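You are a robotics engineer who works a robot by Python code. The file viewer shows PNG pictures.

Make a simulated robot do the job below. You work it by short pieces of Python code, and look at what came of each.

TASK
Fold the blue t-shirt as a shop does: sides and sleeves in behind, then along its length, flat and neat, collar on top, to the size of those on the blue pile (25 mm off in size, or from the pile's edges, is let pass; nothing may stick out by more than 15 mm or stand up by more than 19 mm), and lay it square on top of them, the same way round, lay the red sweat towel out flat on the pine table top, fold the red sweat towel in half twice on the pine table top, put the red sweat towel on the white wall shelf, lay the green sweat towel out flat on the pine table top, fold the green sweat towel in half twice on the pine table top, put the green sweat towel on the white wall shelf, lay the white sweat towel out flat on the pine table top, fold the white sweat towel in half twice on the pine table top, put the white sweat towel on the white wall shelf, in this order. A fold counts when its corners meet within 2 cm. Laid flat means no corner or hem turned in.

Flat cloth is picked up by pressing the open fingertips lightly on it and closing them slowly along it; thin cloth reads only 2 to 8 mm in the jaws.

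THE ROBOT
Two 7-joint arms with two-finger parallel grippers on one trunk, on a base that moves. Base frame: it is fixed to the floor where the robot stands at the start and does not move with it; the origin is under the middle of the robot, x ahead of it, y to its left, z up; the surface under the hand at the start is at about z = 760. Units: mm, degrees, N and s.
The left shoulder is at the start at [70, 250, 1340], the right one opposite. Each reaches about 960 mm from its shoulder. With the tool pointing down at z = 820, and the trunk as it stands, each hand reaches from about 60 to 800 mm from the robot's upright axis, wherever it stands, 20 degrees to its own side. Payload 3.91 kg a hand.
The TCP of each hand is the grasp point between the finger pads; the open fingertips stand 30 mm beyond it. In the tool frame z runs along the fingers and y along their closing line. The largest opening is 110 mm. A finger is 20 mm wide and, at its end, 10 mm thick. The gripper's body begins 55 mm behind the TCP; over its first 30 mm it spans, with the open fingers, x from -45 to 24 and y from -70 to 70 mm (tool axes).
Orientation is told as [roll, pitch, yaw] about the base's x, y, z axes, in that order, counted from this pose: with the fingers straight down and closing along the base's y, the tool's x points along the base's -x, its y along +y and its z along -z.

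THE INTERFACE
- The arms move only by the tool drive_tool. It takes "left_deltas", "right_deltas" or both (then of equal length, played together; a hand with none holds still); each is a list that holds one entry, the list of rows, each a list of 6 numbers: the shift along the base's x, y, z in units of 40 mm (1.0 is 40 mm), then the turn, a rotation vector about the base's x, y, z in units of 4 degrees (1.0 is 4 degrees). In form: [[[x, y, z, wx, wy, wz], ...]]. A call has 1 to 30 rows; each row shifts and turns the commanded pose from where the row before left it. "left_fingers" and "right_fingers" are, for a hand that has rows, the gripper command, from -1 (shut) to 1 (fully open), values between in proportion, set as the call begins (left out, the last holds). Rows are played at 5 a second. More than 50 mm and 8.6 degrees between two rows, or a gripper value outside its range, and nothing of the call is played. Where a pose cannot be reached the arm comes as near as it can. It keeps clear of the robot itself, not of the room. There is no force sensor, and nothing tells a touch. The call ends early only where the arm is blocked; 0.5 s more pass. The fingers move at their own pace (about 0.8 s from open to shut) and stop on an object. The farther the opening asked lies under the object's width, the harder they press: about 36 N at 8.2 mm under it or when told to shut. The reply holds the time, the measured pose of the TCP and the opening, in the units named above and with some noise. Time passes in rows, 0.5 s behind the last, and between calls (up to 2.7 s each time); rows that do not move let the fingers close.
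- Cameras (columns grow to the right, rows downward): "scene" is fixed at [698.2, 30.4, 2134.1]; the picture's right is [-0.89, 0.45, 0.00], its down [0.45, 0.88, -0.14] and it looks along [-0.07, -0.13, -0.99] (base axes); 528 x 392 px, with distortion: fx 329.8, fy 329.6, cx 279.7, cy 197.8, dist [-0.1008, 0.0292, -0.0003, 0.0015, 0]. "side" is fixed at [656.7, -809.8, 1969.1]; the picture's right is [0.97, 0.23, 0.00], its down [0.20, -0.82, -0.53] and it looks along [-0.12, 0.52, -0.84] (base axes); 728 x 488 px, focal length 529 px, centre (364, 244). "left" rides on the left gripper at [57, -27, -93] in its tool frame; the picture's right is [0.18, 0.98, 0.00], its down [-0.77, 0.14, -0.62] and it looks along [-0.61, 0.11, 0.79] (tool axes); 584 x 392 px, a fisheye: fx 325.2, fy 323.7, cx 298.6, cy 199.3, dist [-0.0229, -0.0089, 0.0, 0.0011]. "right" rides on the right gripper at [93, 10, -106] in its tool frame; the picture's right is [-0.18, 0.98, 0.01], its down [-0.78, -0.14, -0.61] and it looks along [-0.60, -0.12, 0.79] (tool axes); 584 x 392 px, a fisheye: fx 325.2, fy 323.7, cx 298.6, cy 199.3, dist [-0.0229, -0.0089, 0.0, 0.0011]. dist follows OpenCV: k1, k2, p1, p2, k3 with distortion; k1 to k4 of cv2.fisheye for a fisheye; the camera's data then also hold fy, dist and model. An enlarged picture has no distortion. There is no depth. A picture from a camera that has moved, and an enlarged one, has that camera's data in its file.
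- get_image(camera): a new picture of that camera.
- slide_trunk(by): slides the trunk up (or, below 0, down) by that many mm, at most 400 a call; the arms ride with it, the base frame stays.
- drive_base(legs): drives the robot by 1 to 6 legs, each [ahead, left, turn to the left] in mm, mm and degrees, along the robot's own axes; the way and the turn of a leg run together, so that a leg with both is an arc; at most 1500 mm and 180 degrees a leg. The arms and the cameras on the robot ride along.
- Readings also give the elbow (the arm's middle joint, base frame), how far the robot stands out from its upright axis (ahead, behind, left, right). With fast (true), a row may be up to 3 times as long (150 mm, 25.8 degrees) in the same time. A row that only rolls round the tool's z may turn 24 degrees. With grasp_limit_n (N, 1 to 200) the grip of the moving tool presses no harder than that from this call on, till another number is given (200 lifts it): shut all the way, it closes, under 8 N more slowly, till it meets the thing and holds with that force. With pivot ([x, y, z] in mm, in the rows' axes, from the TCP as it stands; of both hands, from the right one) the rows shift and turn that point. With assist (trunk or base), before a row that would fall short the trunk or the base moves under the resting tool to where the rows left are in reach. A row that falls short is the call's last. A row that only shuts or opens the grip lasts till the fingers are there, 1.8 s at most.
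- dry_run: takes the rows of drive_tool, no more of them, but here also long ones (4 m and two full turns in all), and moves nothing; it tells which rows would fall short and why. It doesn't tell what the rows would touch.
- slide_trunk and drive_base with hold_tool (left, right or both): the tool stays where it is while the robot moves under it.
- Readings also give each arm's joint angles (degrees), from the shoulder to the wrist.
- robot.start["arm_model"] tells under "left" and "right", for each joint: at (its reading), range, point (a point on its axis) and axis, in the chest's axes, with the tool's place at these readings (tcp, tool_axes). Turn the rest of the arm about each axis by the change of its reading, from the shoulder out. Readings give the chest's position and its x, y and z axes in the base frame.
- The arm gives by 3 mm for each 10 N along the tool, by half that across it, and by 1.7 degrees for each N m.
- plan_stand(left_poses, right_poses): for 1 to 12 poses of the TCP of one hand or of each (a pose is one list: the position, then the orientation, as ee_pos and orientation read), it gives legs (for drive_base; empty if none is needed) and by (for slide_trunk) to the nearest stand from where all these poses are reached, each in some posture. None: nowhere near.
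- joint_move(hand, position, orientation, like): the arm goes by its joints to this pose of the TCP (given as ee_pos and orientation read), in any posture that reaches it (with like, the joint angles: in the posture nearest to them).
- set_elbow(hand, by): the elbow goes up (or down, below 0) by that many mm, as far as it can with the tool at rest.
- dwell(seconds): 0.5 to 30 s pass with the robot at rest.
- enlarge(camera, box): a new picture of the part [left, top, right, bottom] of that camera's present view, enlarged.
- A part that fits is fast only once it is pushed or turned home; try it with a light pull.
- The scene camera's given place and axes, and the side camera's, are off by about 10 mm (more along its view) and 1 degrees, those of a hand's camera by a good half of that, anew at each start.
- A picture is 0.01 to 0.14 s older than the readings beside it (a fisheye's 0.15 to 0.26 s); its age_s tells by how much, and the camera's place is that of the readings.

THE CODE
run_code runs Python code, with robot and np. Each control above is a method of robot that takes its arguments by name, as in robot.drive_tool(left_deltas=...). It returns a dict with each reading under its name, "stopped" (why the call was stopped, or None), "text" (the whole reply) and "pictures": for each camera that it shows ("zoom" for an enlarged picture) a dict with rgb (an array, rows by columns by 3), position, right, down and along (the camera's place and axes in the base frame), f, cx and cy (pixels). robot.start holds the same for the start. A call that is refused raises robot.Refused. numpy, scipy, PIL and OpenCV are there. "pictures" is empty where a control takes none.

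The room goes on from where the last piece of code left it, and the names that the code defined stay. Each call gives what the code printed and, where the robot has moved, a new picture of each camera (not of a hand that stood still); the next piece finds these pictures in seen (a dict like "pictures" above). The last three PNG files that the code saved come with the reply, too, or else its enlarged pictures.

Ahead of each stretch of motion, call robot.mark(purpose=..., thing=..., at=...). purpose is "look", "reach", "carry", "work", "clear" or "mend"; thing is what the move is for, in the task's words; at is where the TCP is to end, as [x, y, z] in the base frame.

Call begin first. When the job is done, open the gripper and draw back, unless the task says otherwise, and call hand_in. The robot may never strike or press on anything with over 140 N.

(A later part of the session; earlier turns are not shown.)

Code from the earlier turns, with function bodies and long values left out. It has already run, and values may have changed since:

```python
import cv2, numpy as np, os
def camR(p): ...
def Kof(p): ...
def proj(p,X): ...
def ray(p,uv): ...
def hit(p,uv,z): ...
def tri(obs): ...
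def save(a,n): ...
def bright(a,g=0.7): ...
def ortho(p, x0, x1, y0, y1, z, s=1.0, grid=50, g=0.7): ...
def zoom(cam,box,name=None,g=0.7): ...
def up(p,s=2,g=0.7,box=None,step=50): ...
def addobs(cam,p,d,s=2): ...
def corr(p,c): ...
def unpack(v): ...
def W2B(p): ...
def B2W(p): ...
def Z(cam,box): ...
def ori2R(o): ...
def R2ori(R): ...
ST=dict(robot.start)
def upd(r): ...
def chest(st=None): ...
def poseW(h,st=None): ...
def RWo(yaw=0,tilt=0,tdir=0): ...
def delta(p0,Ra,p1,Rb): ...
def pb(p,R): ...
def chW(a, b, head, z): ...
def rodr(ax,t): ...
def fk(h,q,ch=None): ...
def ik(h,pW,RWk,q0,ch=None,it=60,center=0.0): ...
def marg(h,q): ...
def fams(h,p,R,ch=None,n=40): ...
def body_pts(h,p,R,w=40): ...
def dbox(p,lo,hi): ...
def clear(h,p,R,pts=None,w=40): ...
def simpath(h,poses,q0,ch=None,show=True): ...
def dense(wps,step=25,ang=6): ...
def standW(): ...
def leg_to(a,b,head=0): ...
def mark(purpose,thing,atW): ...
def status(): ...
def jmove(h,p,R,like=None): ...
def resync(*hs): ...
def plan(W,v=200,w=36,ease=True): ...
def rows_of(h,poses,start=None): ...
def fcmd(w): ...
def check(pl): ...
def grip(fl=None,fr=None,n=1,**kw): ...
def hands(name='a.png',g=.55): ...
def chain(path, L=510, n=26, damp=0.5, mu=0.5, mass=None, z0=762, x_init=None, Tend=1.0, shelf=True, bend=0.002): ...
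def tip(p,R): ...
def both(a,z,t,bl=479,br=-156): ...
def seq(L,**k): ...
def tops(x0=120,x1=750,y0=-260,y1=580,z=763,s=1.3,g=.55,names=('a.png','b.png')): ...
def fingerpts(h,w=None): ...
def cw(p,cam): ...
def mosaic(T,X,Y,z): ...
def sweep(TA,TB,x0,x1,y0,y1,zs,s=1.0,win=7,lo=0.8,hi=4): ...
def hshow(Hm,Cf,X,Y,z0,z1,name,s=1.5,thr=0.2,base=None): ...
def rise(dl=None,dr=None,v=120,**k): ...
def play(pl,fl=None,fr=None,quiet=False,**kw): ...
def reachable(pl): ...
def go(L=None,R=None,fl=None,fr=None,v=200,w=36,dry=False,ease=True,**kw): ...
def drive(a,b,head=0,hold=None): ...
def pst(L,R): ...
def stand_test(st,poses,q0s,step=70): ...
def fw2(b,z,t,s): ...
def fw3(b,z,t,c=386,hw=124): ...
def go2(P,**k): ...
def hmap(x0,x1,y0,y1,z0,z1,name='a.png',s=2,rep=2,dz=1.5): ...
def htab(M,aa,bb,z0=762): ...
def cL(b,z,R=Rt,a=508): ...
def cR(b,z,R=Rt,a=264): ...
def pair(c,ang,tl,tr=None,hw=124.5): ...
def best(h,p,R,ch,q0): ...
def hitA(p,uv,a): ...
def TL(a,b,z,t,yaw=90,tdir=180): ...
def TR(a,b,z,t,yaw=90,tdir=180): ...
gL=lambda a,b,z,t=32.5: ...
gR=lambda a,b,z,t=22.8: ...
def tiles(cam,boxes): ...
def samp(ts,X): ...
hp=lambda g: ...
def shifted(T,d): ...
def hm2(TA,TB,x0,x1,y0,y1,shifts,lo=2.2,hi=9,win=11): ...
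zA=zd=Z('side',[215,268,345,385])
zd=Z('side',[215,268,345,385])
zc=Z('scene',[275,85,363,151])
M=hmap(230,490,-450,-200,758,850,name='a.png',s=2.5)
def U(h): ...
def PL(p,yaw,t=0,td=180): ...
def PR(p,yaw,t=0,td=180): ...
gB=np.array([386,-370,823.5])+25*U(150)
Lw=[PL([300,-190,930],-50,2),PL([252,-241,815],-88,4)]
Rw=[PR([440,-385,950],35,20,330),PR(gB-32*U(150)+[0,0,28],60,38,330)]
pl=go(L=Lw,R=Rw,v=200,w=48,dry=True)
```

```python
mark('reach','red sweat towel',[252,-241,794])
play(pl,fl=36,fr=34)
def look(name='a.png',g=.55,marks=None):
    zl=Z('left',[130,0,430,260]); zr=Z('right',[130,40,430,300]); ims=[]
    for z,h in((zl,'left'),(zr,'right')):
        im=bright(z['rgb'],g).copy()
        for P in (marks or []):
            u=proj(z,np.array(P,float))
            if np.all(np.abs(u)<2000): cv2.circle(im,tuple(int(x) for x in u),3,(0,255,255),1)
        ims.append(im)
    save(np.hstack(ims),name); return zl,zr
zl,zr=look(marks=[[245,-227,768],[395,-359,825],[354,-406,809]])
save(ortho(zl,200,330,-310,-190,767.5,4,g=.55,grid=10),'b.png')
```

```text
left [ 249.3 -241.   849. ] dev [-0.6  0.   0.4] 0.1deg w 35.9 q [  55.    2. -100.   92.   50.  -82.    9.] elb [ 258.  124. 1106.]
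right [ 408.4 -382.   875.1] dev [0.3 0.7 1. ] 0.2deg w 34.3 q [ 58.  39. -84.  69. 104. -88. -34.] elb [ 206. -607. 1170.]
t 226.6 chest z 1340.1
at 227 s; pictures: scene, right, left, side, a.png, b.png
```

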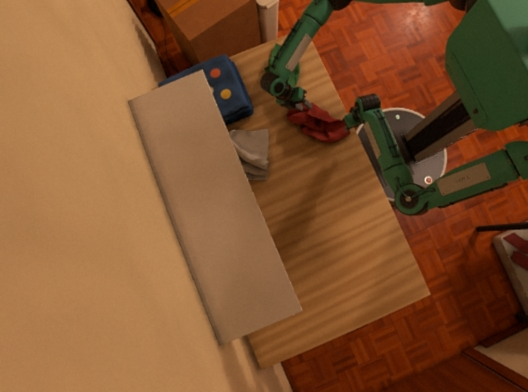

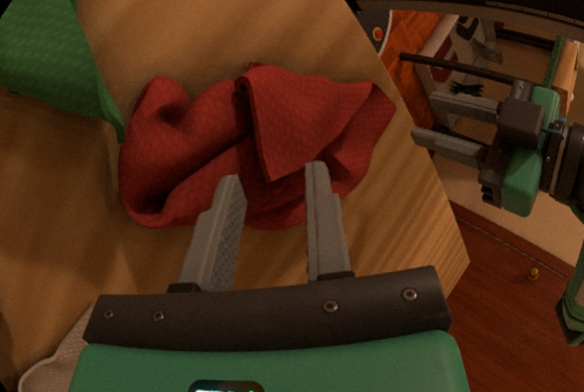

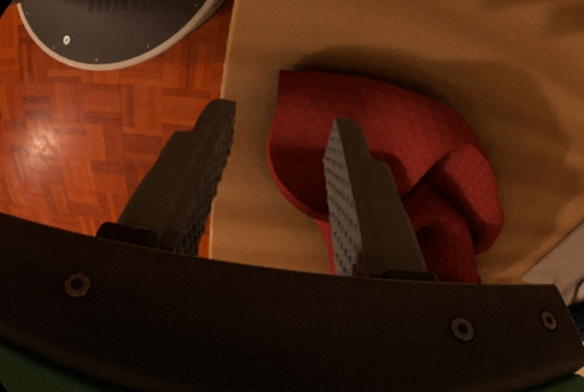

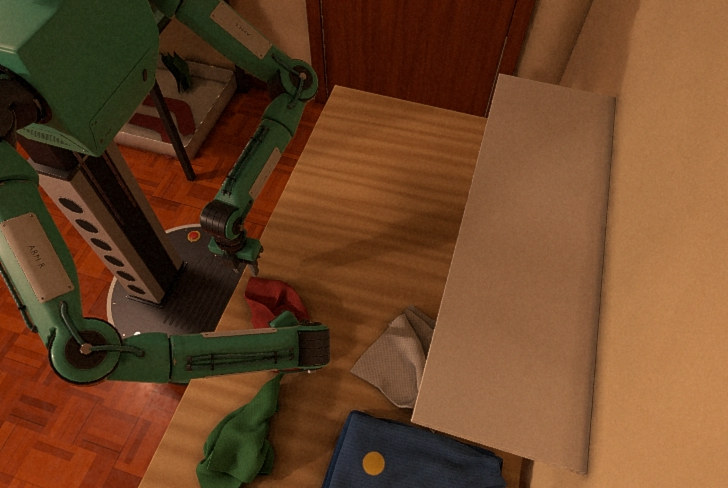

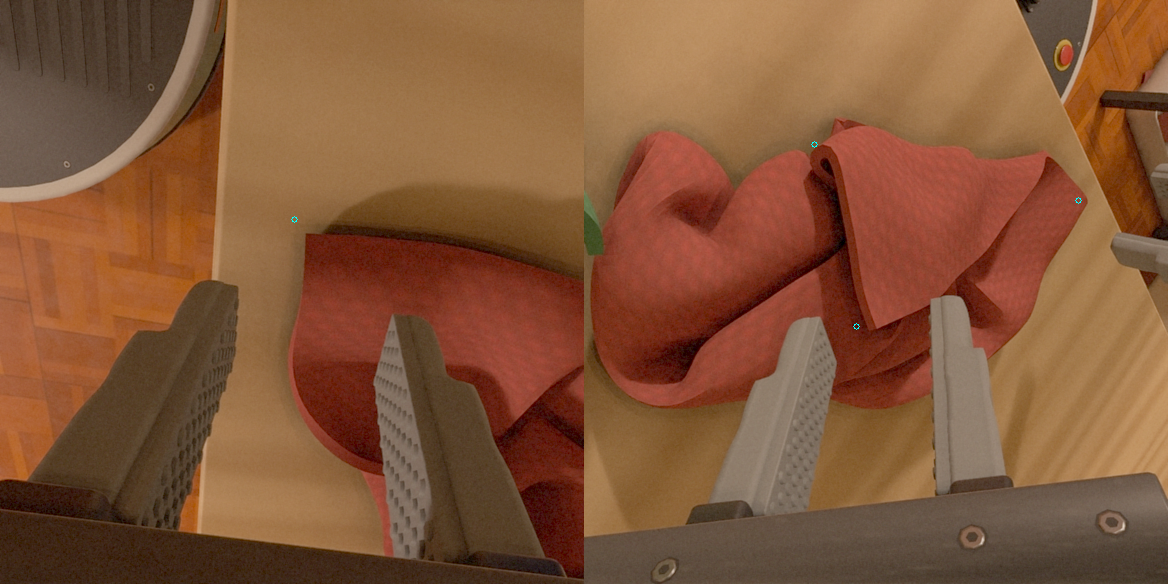

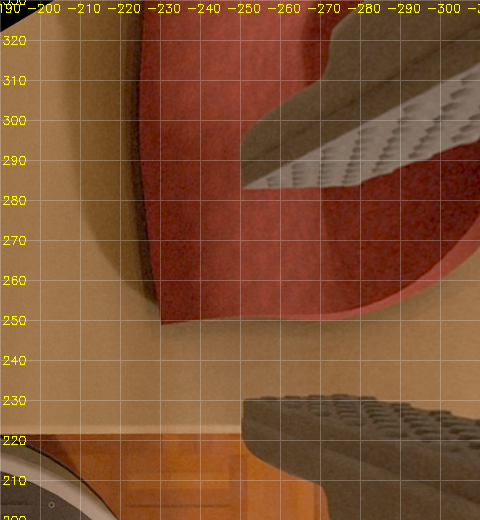

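```python
def near(p,uv,P):
    d=ray(p,uv); d=np.ravel(d)/np.linalg.norm(d); o=np.array(p['position']); return o+d*((np.array(P,float)-o)@d)
Bc=near(zr,(289,328),[395,-359,825]); print(Bc, near(zr,(243,148),[354,-406,809]))
dB=Bc-[395,-359,825]; dB[2]=min(dB[2],1.5)
g=gB+dB
Lw=[PL([255,-243,785],-89,4),PL([256,-244,768],-89,4),PL([256,-244,760],-89,4)]
Rw=[PR(g-26*U(150)+[0,0,6],60,38,330),PR(g-14*U(150)+[0,0,0.5],60,38,330),PR(g,60,38,330)]
go(L=Lw,R=Rw,v=50,w=30)
zl,zr=look()
```

```text
[ 392.  -355.   828.5] [ 352.4 -402.7  811. ]
left [ 253.6 -243.9  797.6] dev [-0.3  0.1  4. ] 0.1deg w 35.7 q [  51.    0. -103.   84.   47.  -77.    5.] elb [ 242.  114. 1087.]
right [ 377.4 -361.5  848.2] dev [-0.   1.2  0.6] 0.3deg w 34.3 q [ 55.  39. -85.  73. 103. -84. -32.] elb [ 197. -606. 1158.]
t 228.6 chest z 1340.9
at 229 s; pictures: scene, right, left, side, a.png
```

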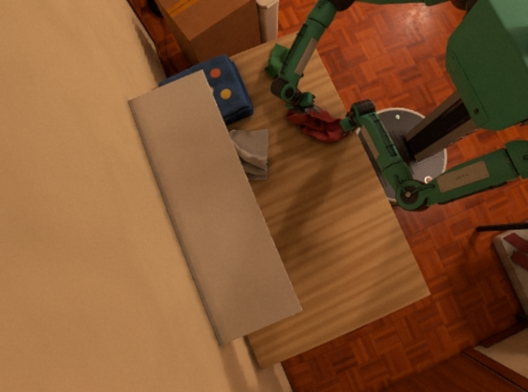

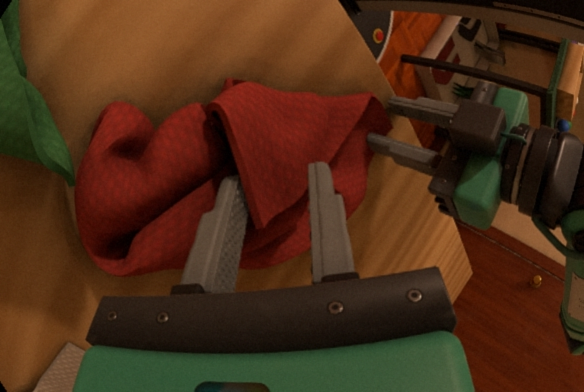

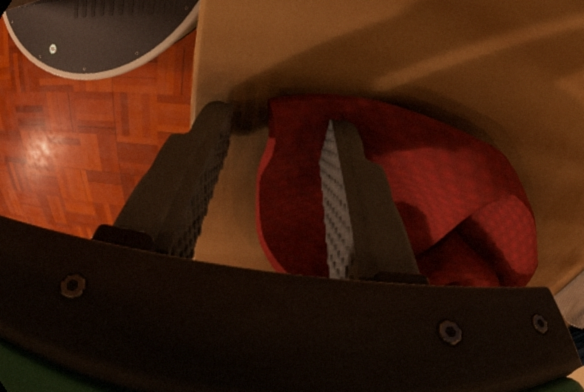

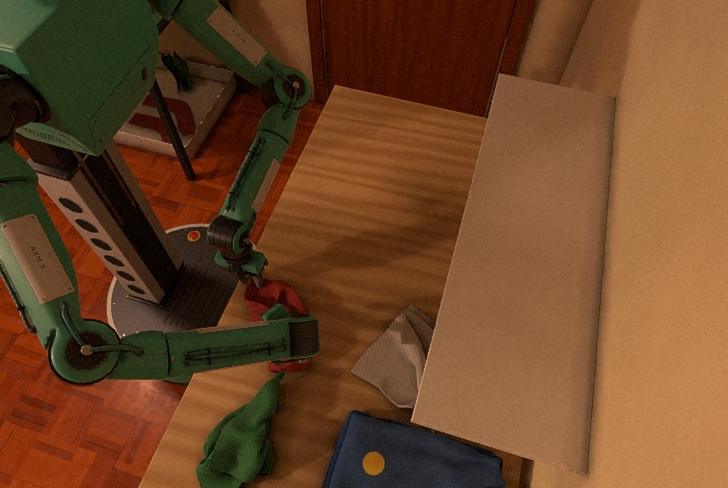

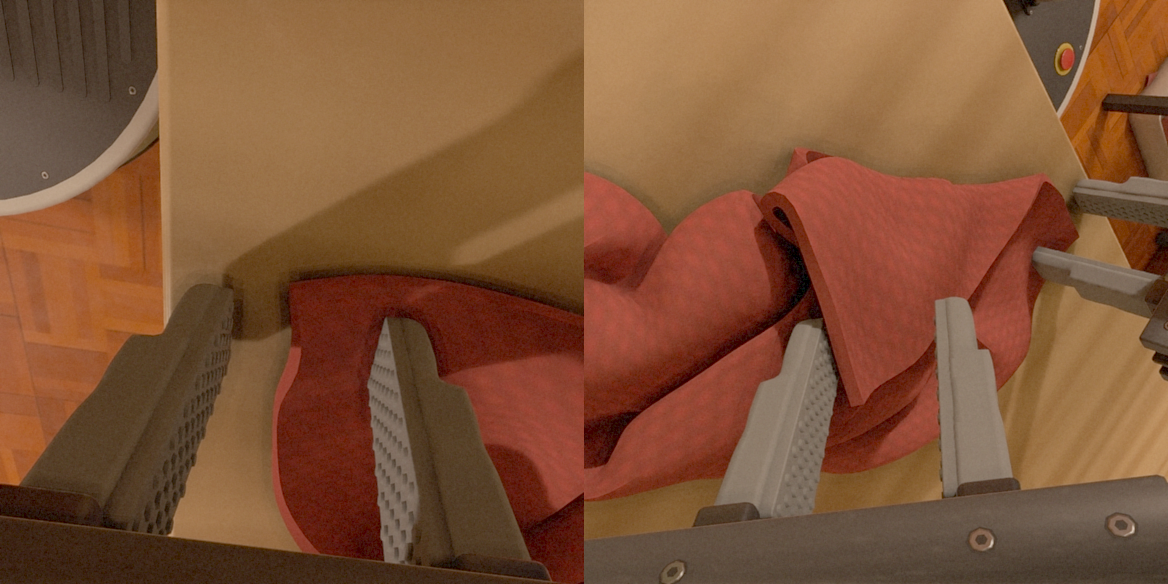

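```python
go(L=[PL([256,-244,760.5],-89,7)],v=30,w=20)
grip(0,0,n=4,grasp_limit_n=30)
zl,zr=look()
```

```text
left [ 252.  -244.4  796.8] dev [-0.4 -0.4  2.8] 0.2deg w 36.0 q [  51.    0. -104.   86.   44.  -77.    8.] elb [ 242.  113. 1087.]
t 229.1 chest z 1340.7
left [ 252.4 -245.3  798.9] dev [ 0.1 -1.3  4.9] 0.3deg w 6.4 q [  51.    0. -104.   86.   44.  -77.    8.] elb [ 242.  113. 1087.]
right [ 377.7 -361.7  848.7] dev [0.3 1.  1.1] 0.2deg w 2.6 q [ 55.  39. -85.  73. 103. -84. -32.] elb [ 197. -607. 1158.]
t 231.1 chest z 1340.8
at 231 s; pictures: scene, right, left, side, a.png
```

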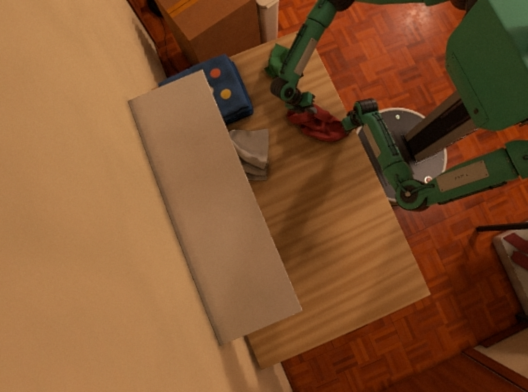

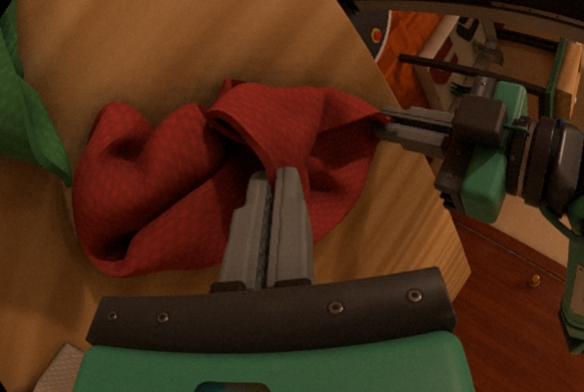

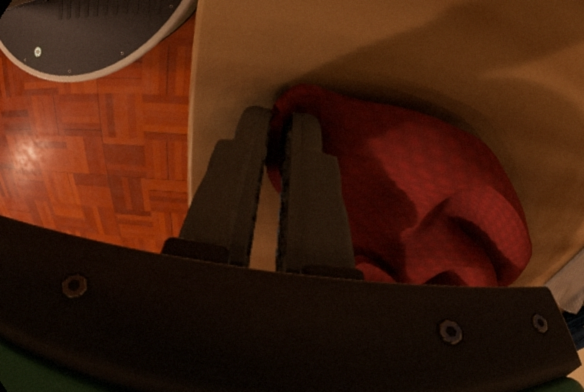

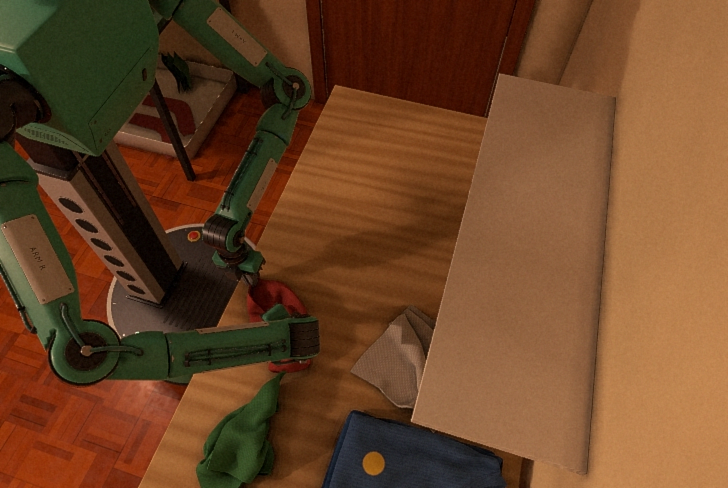

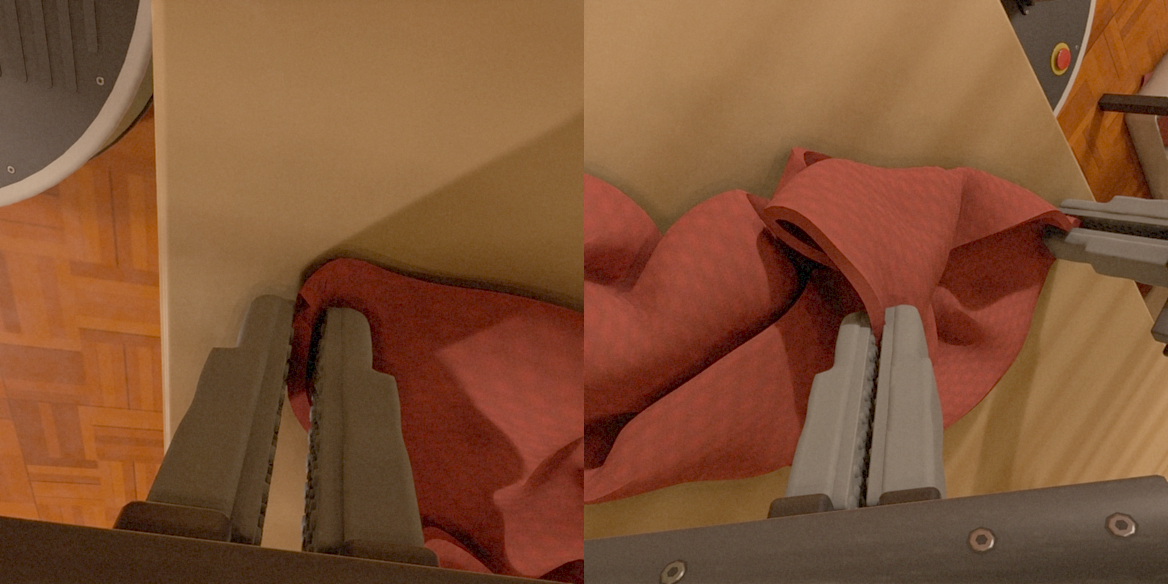

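```python
Lw=[PL([268,-225,860],-89,7),PL([300,-80,1040],-90,15),PL([320,120,1210],-90,25)]
Rw=[PR([352,-358,895],60,38,320),PR([325,-275,1045],62,38,285),PR([320,-80,1210],62,42,245)]
pl=go(L=Lw,R=Rw,v=230,w=40,dry=True)
```

```text
left err 0 margin 4 clear shelf/wall/table [355.4 607.4  71.3] q end [108.   62.5 -94.6 139.9  79.6 -85.6 -11.9] elbow [ 127.1  476.5 1401.7]
right err 0 margin 13 clear shelf/wall/table [206.2 462.8  94.7] q end [ 84.1  34.3 -78.2 130.2  69.5 -63.6  36.9] elbow [ 272.1 -578.4 1310.3]
rows 15 dry: every row is in reach
at 231 s; pictures: scene, side
```

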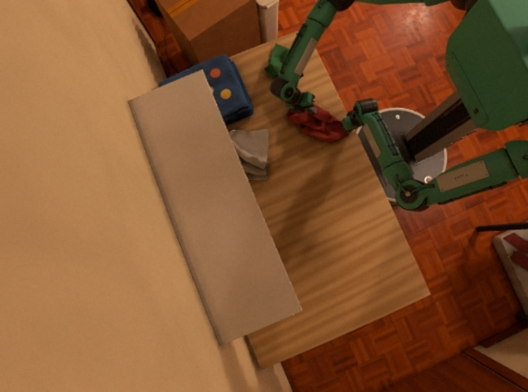

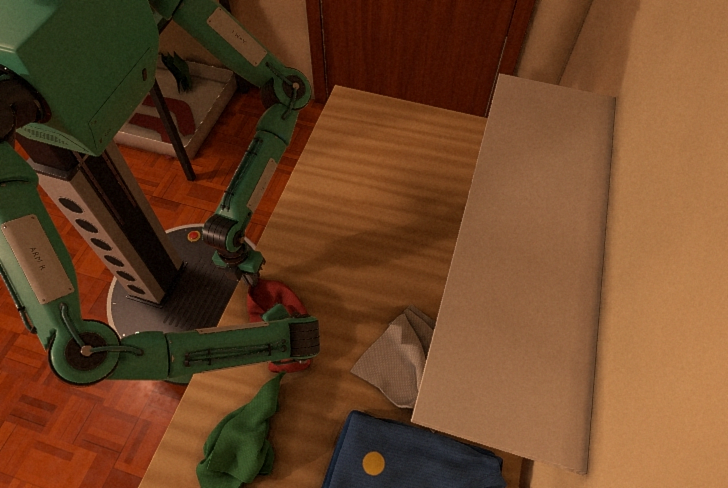

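```python
mark('work','red sweat towel',[315,120,1243])
Lw=[PL([268,-225,860],-89,7),PL([300,-80,1040],-90,8),PL([320,120,1210],-90,10)]
Rw=[PR([352,-358,895],60,38,320),PR([325,-275,1045],62,38,290),PR([320,-80,1210],62,38,262)]
go(L=Lw,R=Rw,v=230,w=40)
zd=Z('side',[170,60,430,320]); save(bright(zd['rgb'],.55),'a.png')
zc=Z('scene',[300,130,440,235]); save(bright(zc['rgb'],.55),'b.png')
```

```text
left [ 313.9  122.4 1243.2] dev [-0.9  2.4 -0. ] 0.3deg w 4.0 q [  86.   58.  -68.  131.   91. -102.  -18.] elb [ 163.  459. 1332.]
right [ 318.1  -94.8 1234. ] dev [0.7 3.5 1.4] 0.1deg w 2.6 q [ 81.  33. -72. 124.  85. -68.  28.] elb [ 275. -569. 1289.]
t 235.0 chest z 1339.0
at 236 s; pictures: scene, right, left, side, a.png, b.png
```

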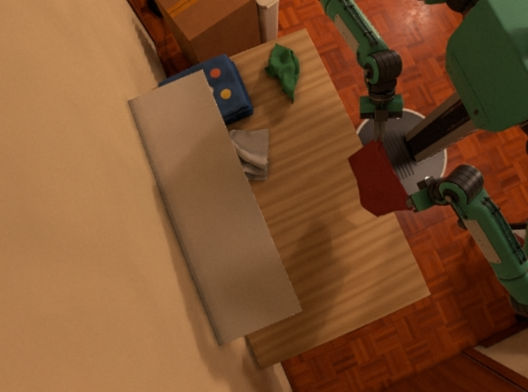

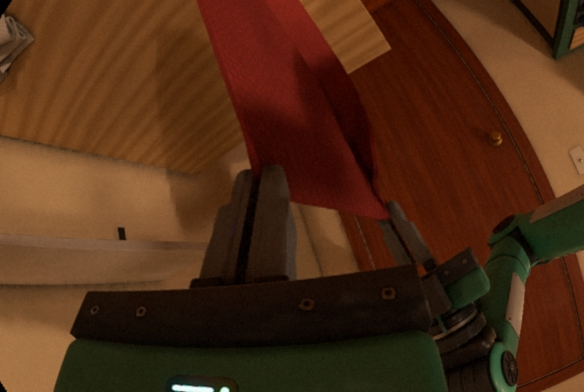

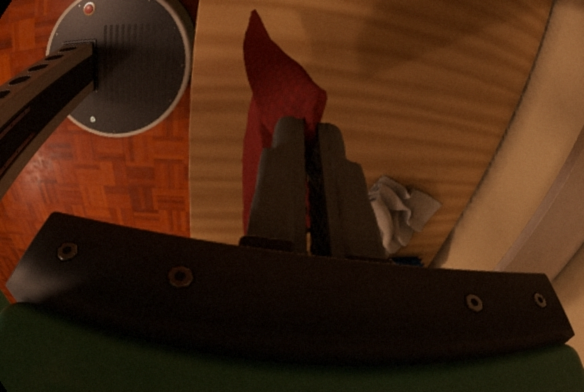

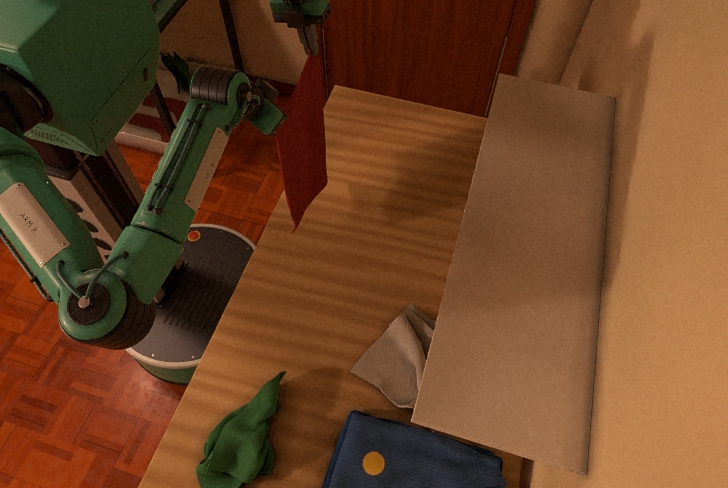

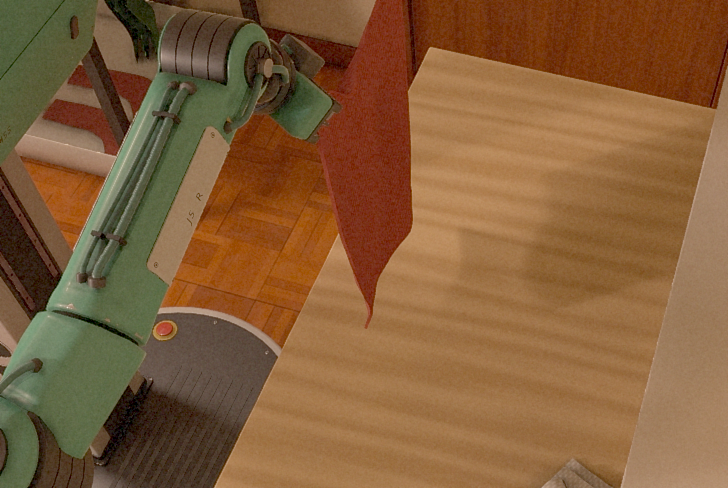

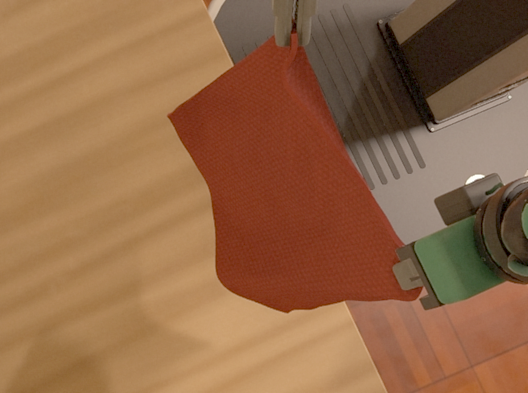

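```python
print('lower right',tri([(zd,(367,327)),(zc,(168,117))]))
zl=Z('left',[180,0,400,260]); zr=Z('right',[170,0,450,260])
save(np.hstack([bright(zl['rgb'],.45),bright(zr['rgb'],.45)]),'a.png')
zd2=Z('side',[260,20,380,140]); save(bright(zd2['rgb'],.45),'b.png')
```

```text
lower right (array([ 344.6, -113.4,  850.7]), [array([-3.8, -1.4]), array([-4.5,  2.4])])
at 239 s; pictures: a.png, b.png
```

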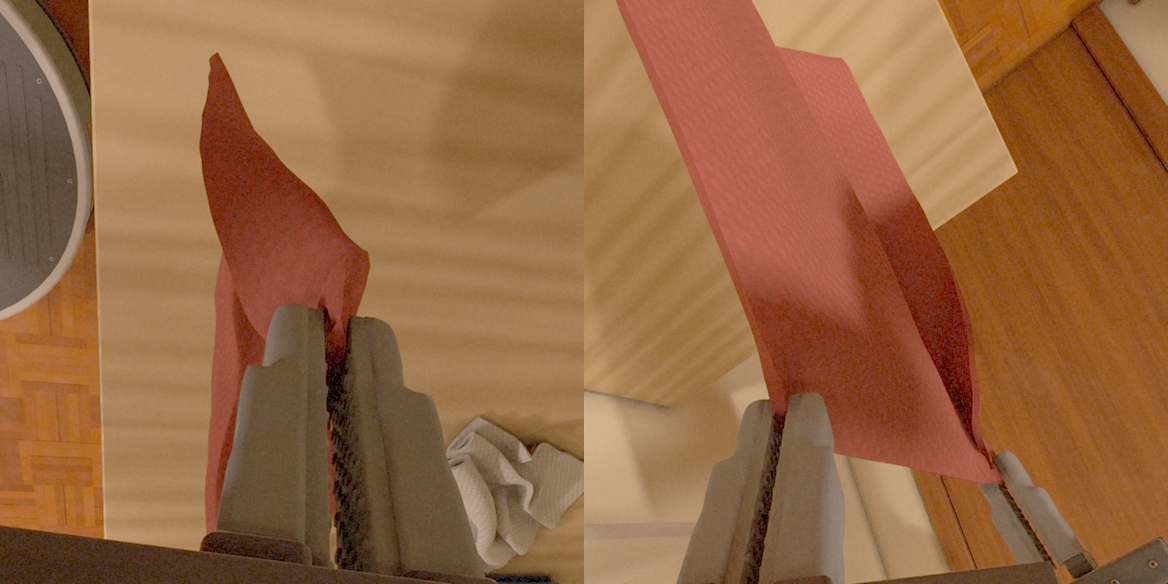

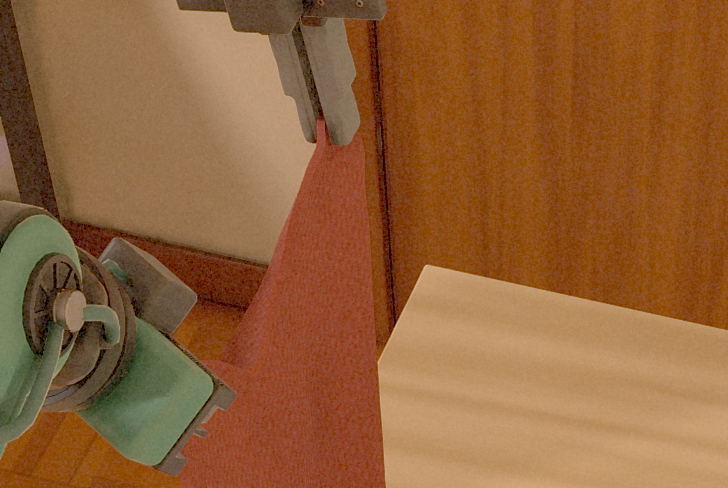

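```python
qL=ST['left_joint angles'];qR=ST['right_joint angles']
def trial(a0,b0,zt,Lw,Rw):
    ch=chW(a0,b0,0,zt)
    for h,W_,q in(('left',Lw,qL),('right',Rw,qR)):
        o=simpath(h,dense(W_),q,ch,show=False); Q=np.array([x[0] for x in o])
        print(h,'err %.0f marg %.0f'%(max(x[1] for x in o),min(x[2] for x in o)),'clear',np.min([x[4] for x in o],0).round(),'qmin',Q.min(0).round(),'qmax',Q.max(0).round())
for a0 in(0,-30):
  for zt in (1340,):
    bc=-40; da=a0+138.5
    Lw=[PL([320+da,150,1210],-90,10),PL([630,bc+100,1150],-90,20),PL([450,bc+100,930],-90,20),PL([262,bc+100,773],-90,25),PL([255,bc+110,762],-90,6),PL([440,bc+110,950],-90,0),PL([612,bc+110,775],-90,12,0)]
    Rw=[PR([320+da,-50,1210],62,38,262),PR([630,bc-100,1150],90,35,240),PR([450,bc-100,930],130,30,250),PR([270,bc-100,773],165,25,255),PR([255,bc-110,762],90,6),PR([440,bc-110,950],90,0),PR([612,bc-110,775],90,12,0)]
    print(a0,zt); trial(a0,-90,zt,Lw,Rw)
print(robot.start['arm_model']['left'])
```

```text
0 1340
left err 0 marg 14 clear [ 64. 279.  48.] qmin [  12.   20. -100.   58.  -10.  -95.  -50.] qmax [104.  58. -81. 130.  92. -75.   4.]
right err 0 marg 21 clear [ 67. 279.  41.] qmin [  13.    9. -100.   51.   11.  -91.  -79.] qmax [ 84.  43. -74. 123.  87. -55.  26.]
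-30 1340
left err 0 marg 15 clear [ 64. 279.  48.] qmin [ 18.  16. -98.  49.  -5. -95. -56.] qmax [104.  58. -82. 129.  92. -75.   2.]
right err 0 marg 21 clear [ 67. 279.  41.] qmin [ 17.   4. -99.  39.  15. -88. -81.] qmax [ 84.  42. -74. 123.  87. -54.  26.]
{'at': [110.78, 5.01, -75.27, 85.06, -70.26, 106.96, -94.51], 'range': [[-66.0, 170.0], [-23.0, 147.0], [-147.0, 147.0], [2.0, 144.0], [-164.0, 164.0], [-115.0, 115.0], [-172.0, 172.0]], 'point': [[65.9, 176.9, 0.2], [65.9, 252.5, 0.1], [177.5, 263.1, 42.8], [437.7, 268.4, 147.9], [464.4, 159.1, 190.0], [481.5, -80.3, 265.2], [482.1, -80.7, 210.2]], 'axis': [[0.0, -1.0, 0.0019], [-0.3577, 0.0017, 0.9338], [-0.9303, -0.0879, -0.3562], [0.3667, -0.2549, -0.8948], [-0.0681, 0.9518, -0.2991], [0.9972, 0.0745, 0.01], [-0.0105, 0.007, 0.9999]], 'slides': [False, False, False, False, False, False, False], 'tcp': [483.5, -81.7, 75.2], 'tool_axes': [[-0.9999, 0.0042, -0.0106], [0.0043, 1.0, -0.0069], [0.0105, -0.007, -0.9999]]}
at 239 s; pictures: none, as the robot has not moved
```

```python
mark('work','red sweat towel',[445,150,1243])
r=drive(-10,-90,0)
bc=-20
Lw=[PL([600,bc+110,1185],-90,18),PL([628,bc+102,1140],-90,20)]
Rw=[PR([600,bc-90,1185],80,36,245),PR([628,bc-98,1140],90,35,240)]
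pl=go(L=Lw,R=Rw,v=170,w=36,dry=True)
```

```text
left [ 445.2  149.9 1242.3] ori [  9.7   0.  -89.9] w 4.0 q [  86.3   57.6  -68.5  131.    91.  -102.3  -17.6] elb [ 293.5  487.4 1332.1]
right [ 448.7  -66.7 1232.7] ori [ 15.1 -35.2  57.1] w 2.6 q [ 80.5  32.6 -71.9 123.5  85.2 -67.4  27.9] elb [ 403.5 -540.5 1287.9]
stand [ -9.5 -87.9  -0. ] chest z 1339.0 t 240.5 stopped None
left err 0 margin 16 clear shelf/wall/table [ 75.5 327.3 417.7] q end [ 97.   40.7 -97.1 106.2  75.8 -78.1 -22.3] elbow [ 379.5  408.6 1373.5]
right err 0 margin 23 clear shelf/wall/table [ 69.5 319.7 404.1] q end [ 81.5  35.8 -81.8 102.4  80.2 -59.6 -23.4] elbow [ 394.8 -555.5 1293.2]
rows 8 dry: every row is in reach
at 241 s; pictures: scene, right, left, side
```

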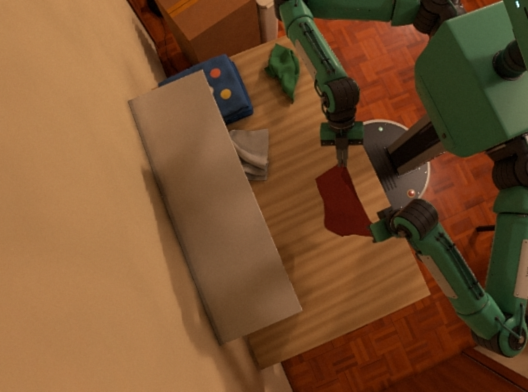

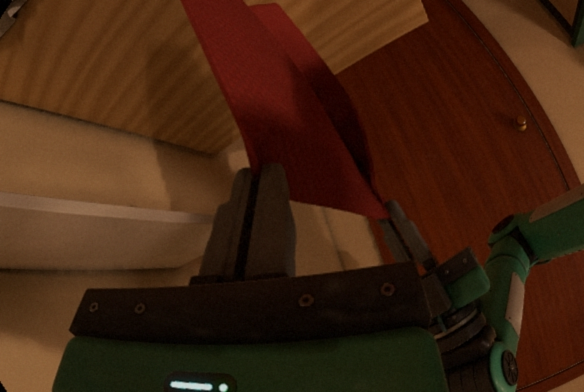

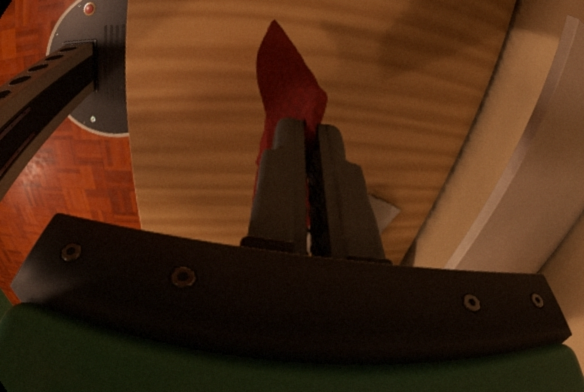

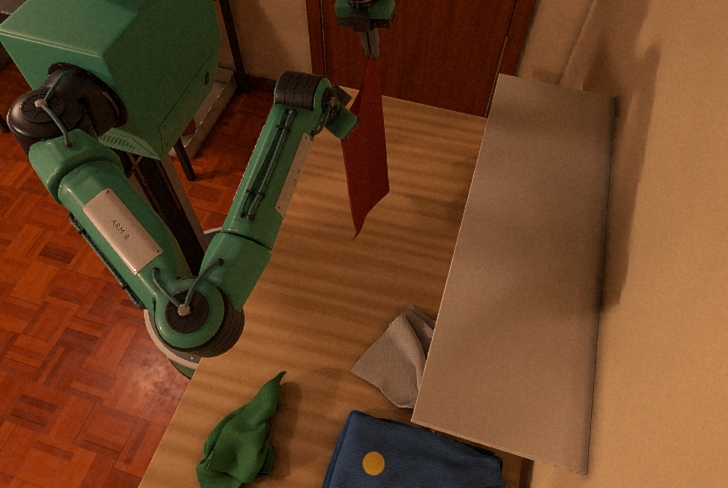

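```python
mark('work','red sweat towel',[255,82,803])
Lw=[PL([600,bc+108,1185],-90,18),PL([632,bc+102,1140],-90,20),PL([590,bc+102,1092],-90,20),PL([450,bc+102,975],-90,20),PL([335,bc+102,855],-90,22),PL([285,bc+102,795],-90,25),PL([266,bc+102,775],-90,25)]
Rw=[PR([600,bc-92,1185],80,36,245),PR([632,bc-98,1140],90,35,240),PR([590,bc-98,1092],97,35,240),PR([450,bc-98,975],122,32,244),PR([335,bc-98,855],148,28,248),PR([285,bc-98,795],160,26,250),PR([266,bc-98,775],164,25,252)]
go(L=Lw,R=Rw,v=180,w=36)
a_,b_=tops(200,720,-220,200,z=765,s=1.4,names=(None,None))
save(np.hstack([ortho(p,200,720,-220,200,765,1.4,g=.55) for p in(a_,b_)]),'a.png')
zl,zr=look('b.png',.5)
```

```text
left [251.2  80.5 807.1] dev [-2.1 -1.5  1.2] 0.2deg w 3.9 q [  33.   45. -109.  126.   -5.  -81.   14.] elb [ 218.  430. 1089.]
right [ 259.9 -131.3  802.6] dev [-2.2 -1.2  1.4] 0.2deg w 2.6 q [  47.   34. -115.  119.   15.  -52.  -53.] elb [ 304. -550. 1101.]
t 246.1 chest z 1339.5
at 246 s; pictures: scene, right, left, side, a.png, b.png
```

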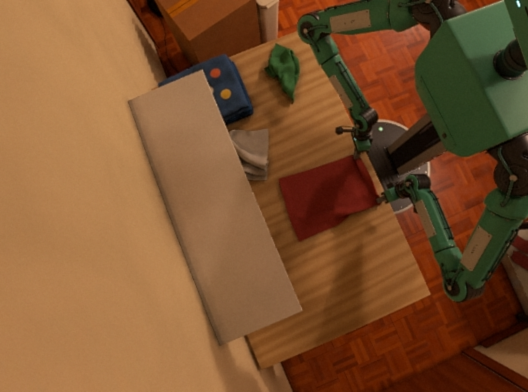

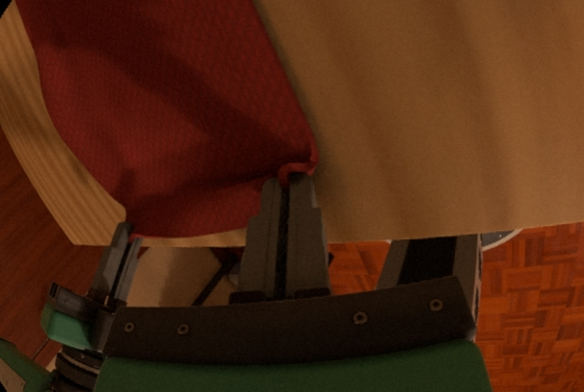

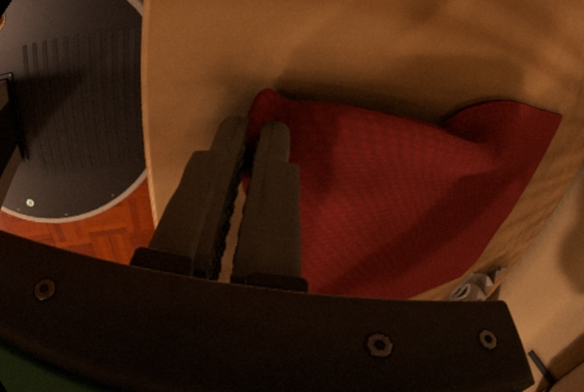

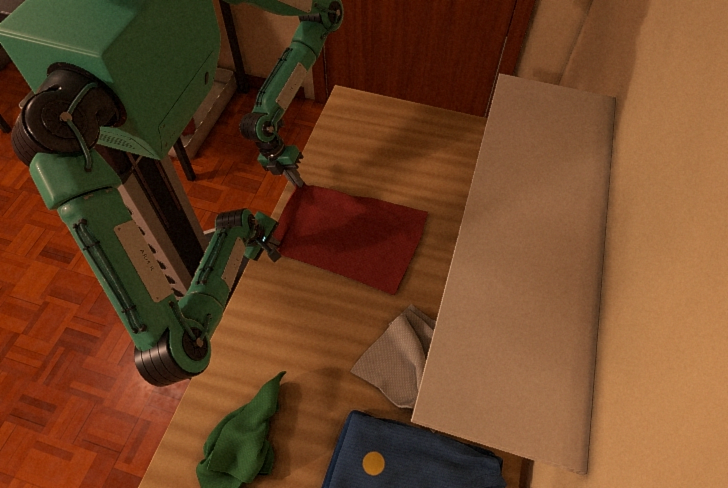

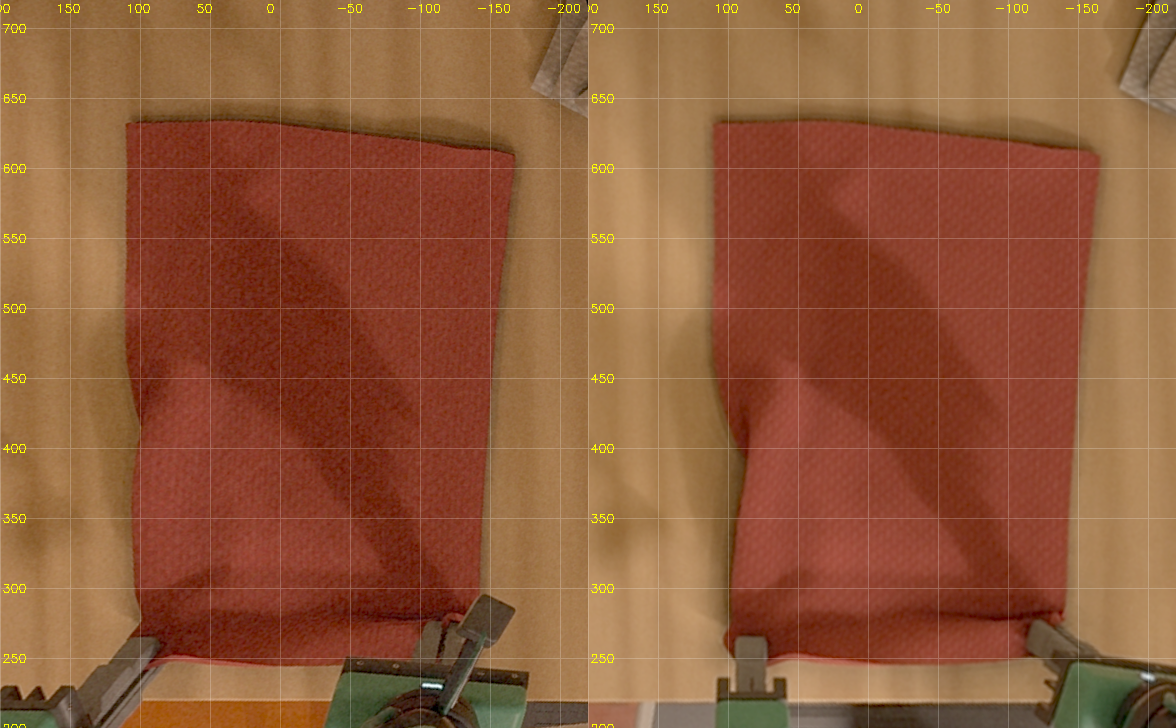

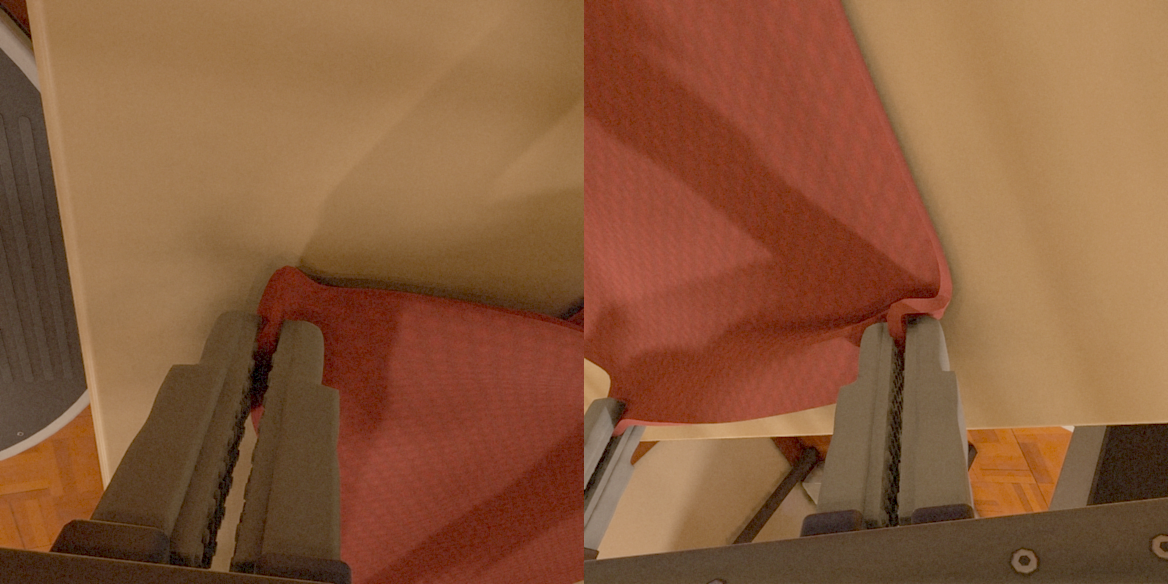

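```python
go(L=[PL([264,119,777],-93,27,177)],R=[PR([254,-117,777],150,28,235)],v=70,w=30)
a_,b_=tops(200,720,-220,200,z=765,s=1.4,names=(None,None))
save(np.hstack([ortho(p,200,720,-220,200,765,1.4,g=.55) for p in(a_,b_)]),'a.png')
zl,zr=look('b.png',.5)
```

```text
left [247.8 110.7 810. ] dev [-2.6 -9.   2.6] 1.9deg w 3.9 q [  34.   52. -112.  128.  -11.  -74.   14.] elb [ 204.  461. 1118.]
right [ 243.5 -121.3  806.2] dev [-2.4  7.2  3.7] 2.0deg w 2.7 q [  37.   35. -110.  121.    1.  -59.  -40.] elb [ 259. -553. 1064.]
t 247.4 chest z 1339.0
SHORT? left [-2.6 -9.   2.6] time_s: 247.4
left_ee_pos: [254.6, 94.1, 810.0]
left_orientation: [27.1, -1.7, -97.6]
left_grip_width: 3.9
left_joint angles: [34.1, 51.7, -111.8, 128.0, -11.4, -73.8, 13.7]
left_elbow: [234.1, 447.0, 1118.2]
right_ee_pos: [235.0, -137.1, 806.2]
right_orientation: [-29.4, 1.3, 146.4]
right_grip_width: 2.7
right_joint angles: [37.0, 34.8, -109.6, 121.1, 1.3, -58.7, -39.5]
right_elbow: [222.1, -568.
Traceback (most recent call last):
  File "code138", line 1, in <module>
    go(L=[PL([264,119,777],-93,27,177)],R=[PR([254,-117,777],150,28,235)],v=70,w=30)
    ~~^^^^^^^^^^^^^^^^^^^^^^^^^^^^^^^^^^^^^^^^^^^^^^^^^^^^^^^^^^^^^^^^^^^^^^^^^^^^^^
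  File "code57", line 22, in go
    return play(pl,fl,fr,**kw)
  File "code57", line 9, in play
    print('SHORT?',h,d,r['text'][:400]); resync(*pl.keys()); raise RuntimeError('short')
                                                             ^^^^^^^^^^^^^^^^^^^^^^^^^^^
RuntimeError: short
at 247 s; pictures: scene, right, left, side
```

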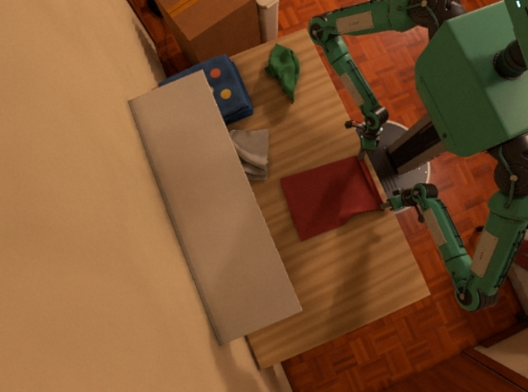

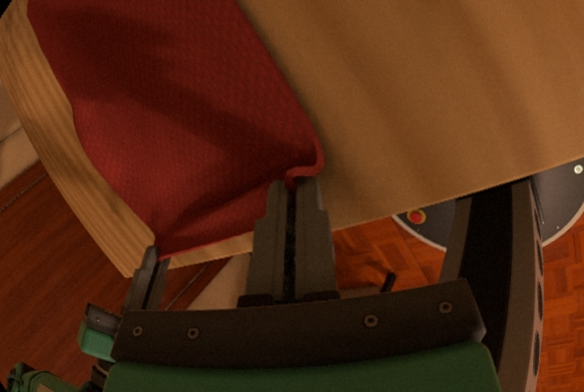

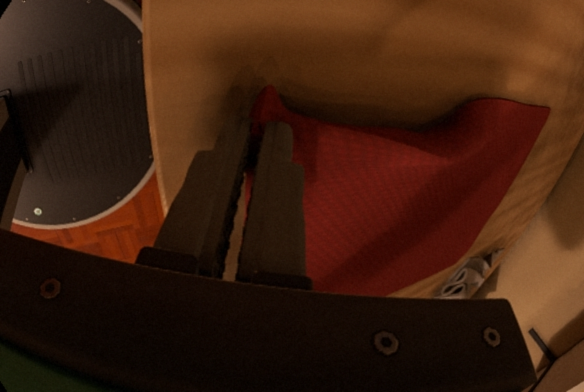

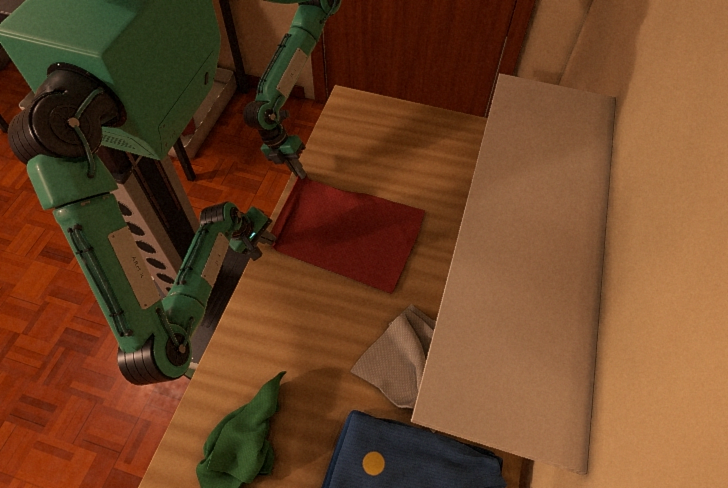

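```python
mark('clear','red sweat towel',[240,122,850])
try: grip(30,30,n=2,grasp_limit_n=30)
except RuntimeError: pass
resync(); status()
go(L=[PL([250,121,783],-93,27,177),PL([245,122,825],-92,18,177)],R=[PR([246,-129,783],150,28,235),PR([243,-134,825],140,20,235)],v=90,w=36)
a_,b_=tops(200,720,-220,200,z=765,s=1.4,names=(None,None))
save(np.hstack([ortho(p,200,720,-220,200,765,1.4,g=.55) for p in(a_,b_)]),'a.png')
zl,zr=look('b.png',.5)
```

```text
left [249.9 118.7 808.6] dev [ 2.1  8.1 -1.4] 1.8deg w 29.9 q [  34.   52. -112.  128.  -11.  -75.   14.] elb [ 203.  463. 1119.]
right [ 244.1 -130.6  802.5] dev [ 0.6 -9.3 -3.7] 1.9deg w 29.7 q [  37.   35. -110.  121.    2.  -60.  -40.] elb [ 257. -556. 1066.]
t 248.7 chest z 1339.0
SHORT? right [ 0.6 -9.3 -3.7] time_s: 248.7
left_ee_pos: [257.2, 102.0, 808.6]
left_orientation: [27.1, -0.2, -96.6]
left_grip_width: 29.9
left_joint angles: [34.1, 52.0, -111.7, 127.7, -10.9, -75.0, 13.7]
left_elbow: [233.0, 449.0, 1119.0]
right_ee_pos: [235.0, -146.4, 802.5]
right_orientation: [-27.9, 2.2, 145.6]
right_grip_width: 29.7
right_joint angles: [37.0, 35.3, -109.7, 121.2, 1.5, -60.1, -39.5]
right_elbow: [220.0, -5
left [249.9 118.7 808.6] ori [ 27.1  -0.2 -92.8] w 29.9 q [  34.1   52.  -111.7  127.7  -10.9  -75.    13.7] elb [ 202.9  463.4 1119. ]
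right [ 244.1 -130.6  802.5] ori [-27.9   2.2 149.4] w 29.7 q [  37.    35.3 -109.7  121.2    1.5  -60.1  -39.5] elb [ 257.2 -556.2 1066. ]
stand [ -9.6 -87.9  -0. ] chest z 1339.0 t 248.7 stopped None
left [235.3 122.2 857.3] dev [-0.5 -0.3  0.1] 0.5deg w 29.9 q [  39.   55. -111.  137.    4.  -78.    9.] elb [ 211.  478. 1146.]
right [ 236.5 -142.7  852.6] dev [-0.6 -0.3  0.4] 0.3deg w 29.7 q [  38.   36. -106.  130.   13.  -73.  -35.] elb [ 265. -559. 1073.]
t 250.2 chest z 1339.2
at 250 s; pictures: scene, right, left, side, a.png, b.png
```

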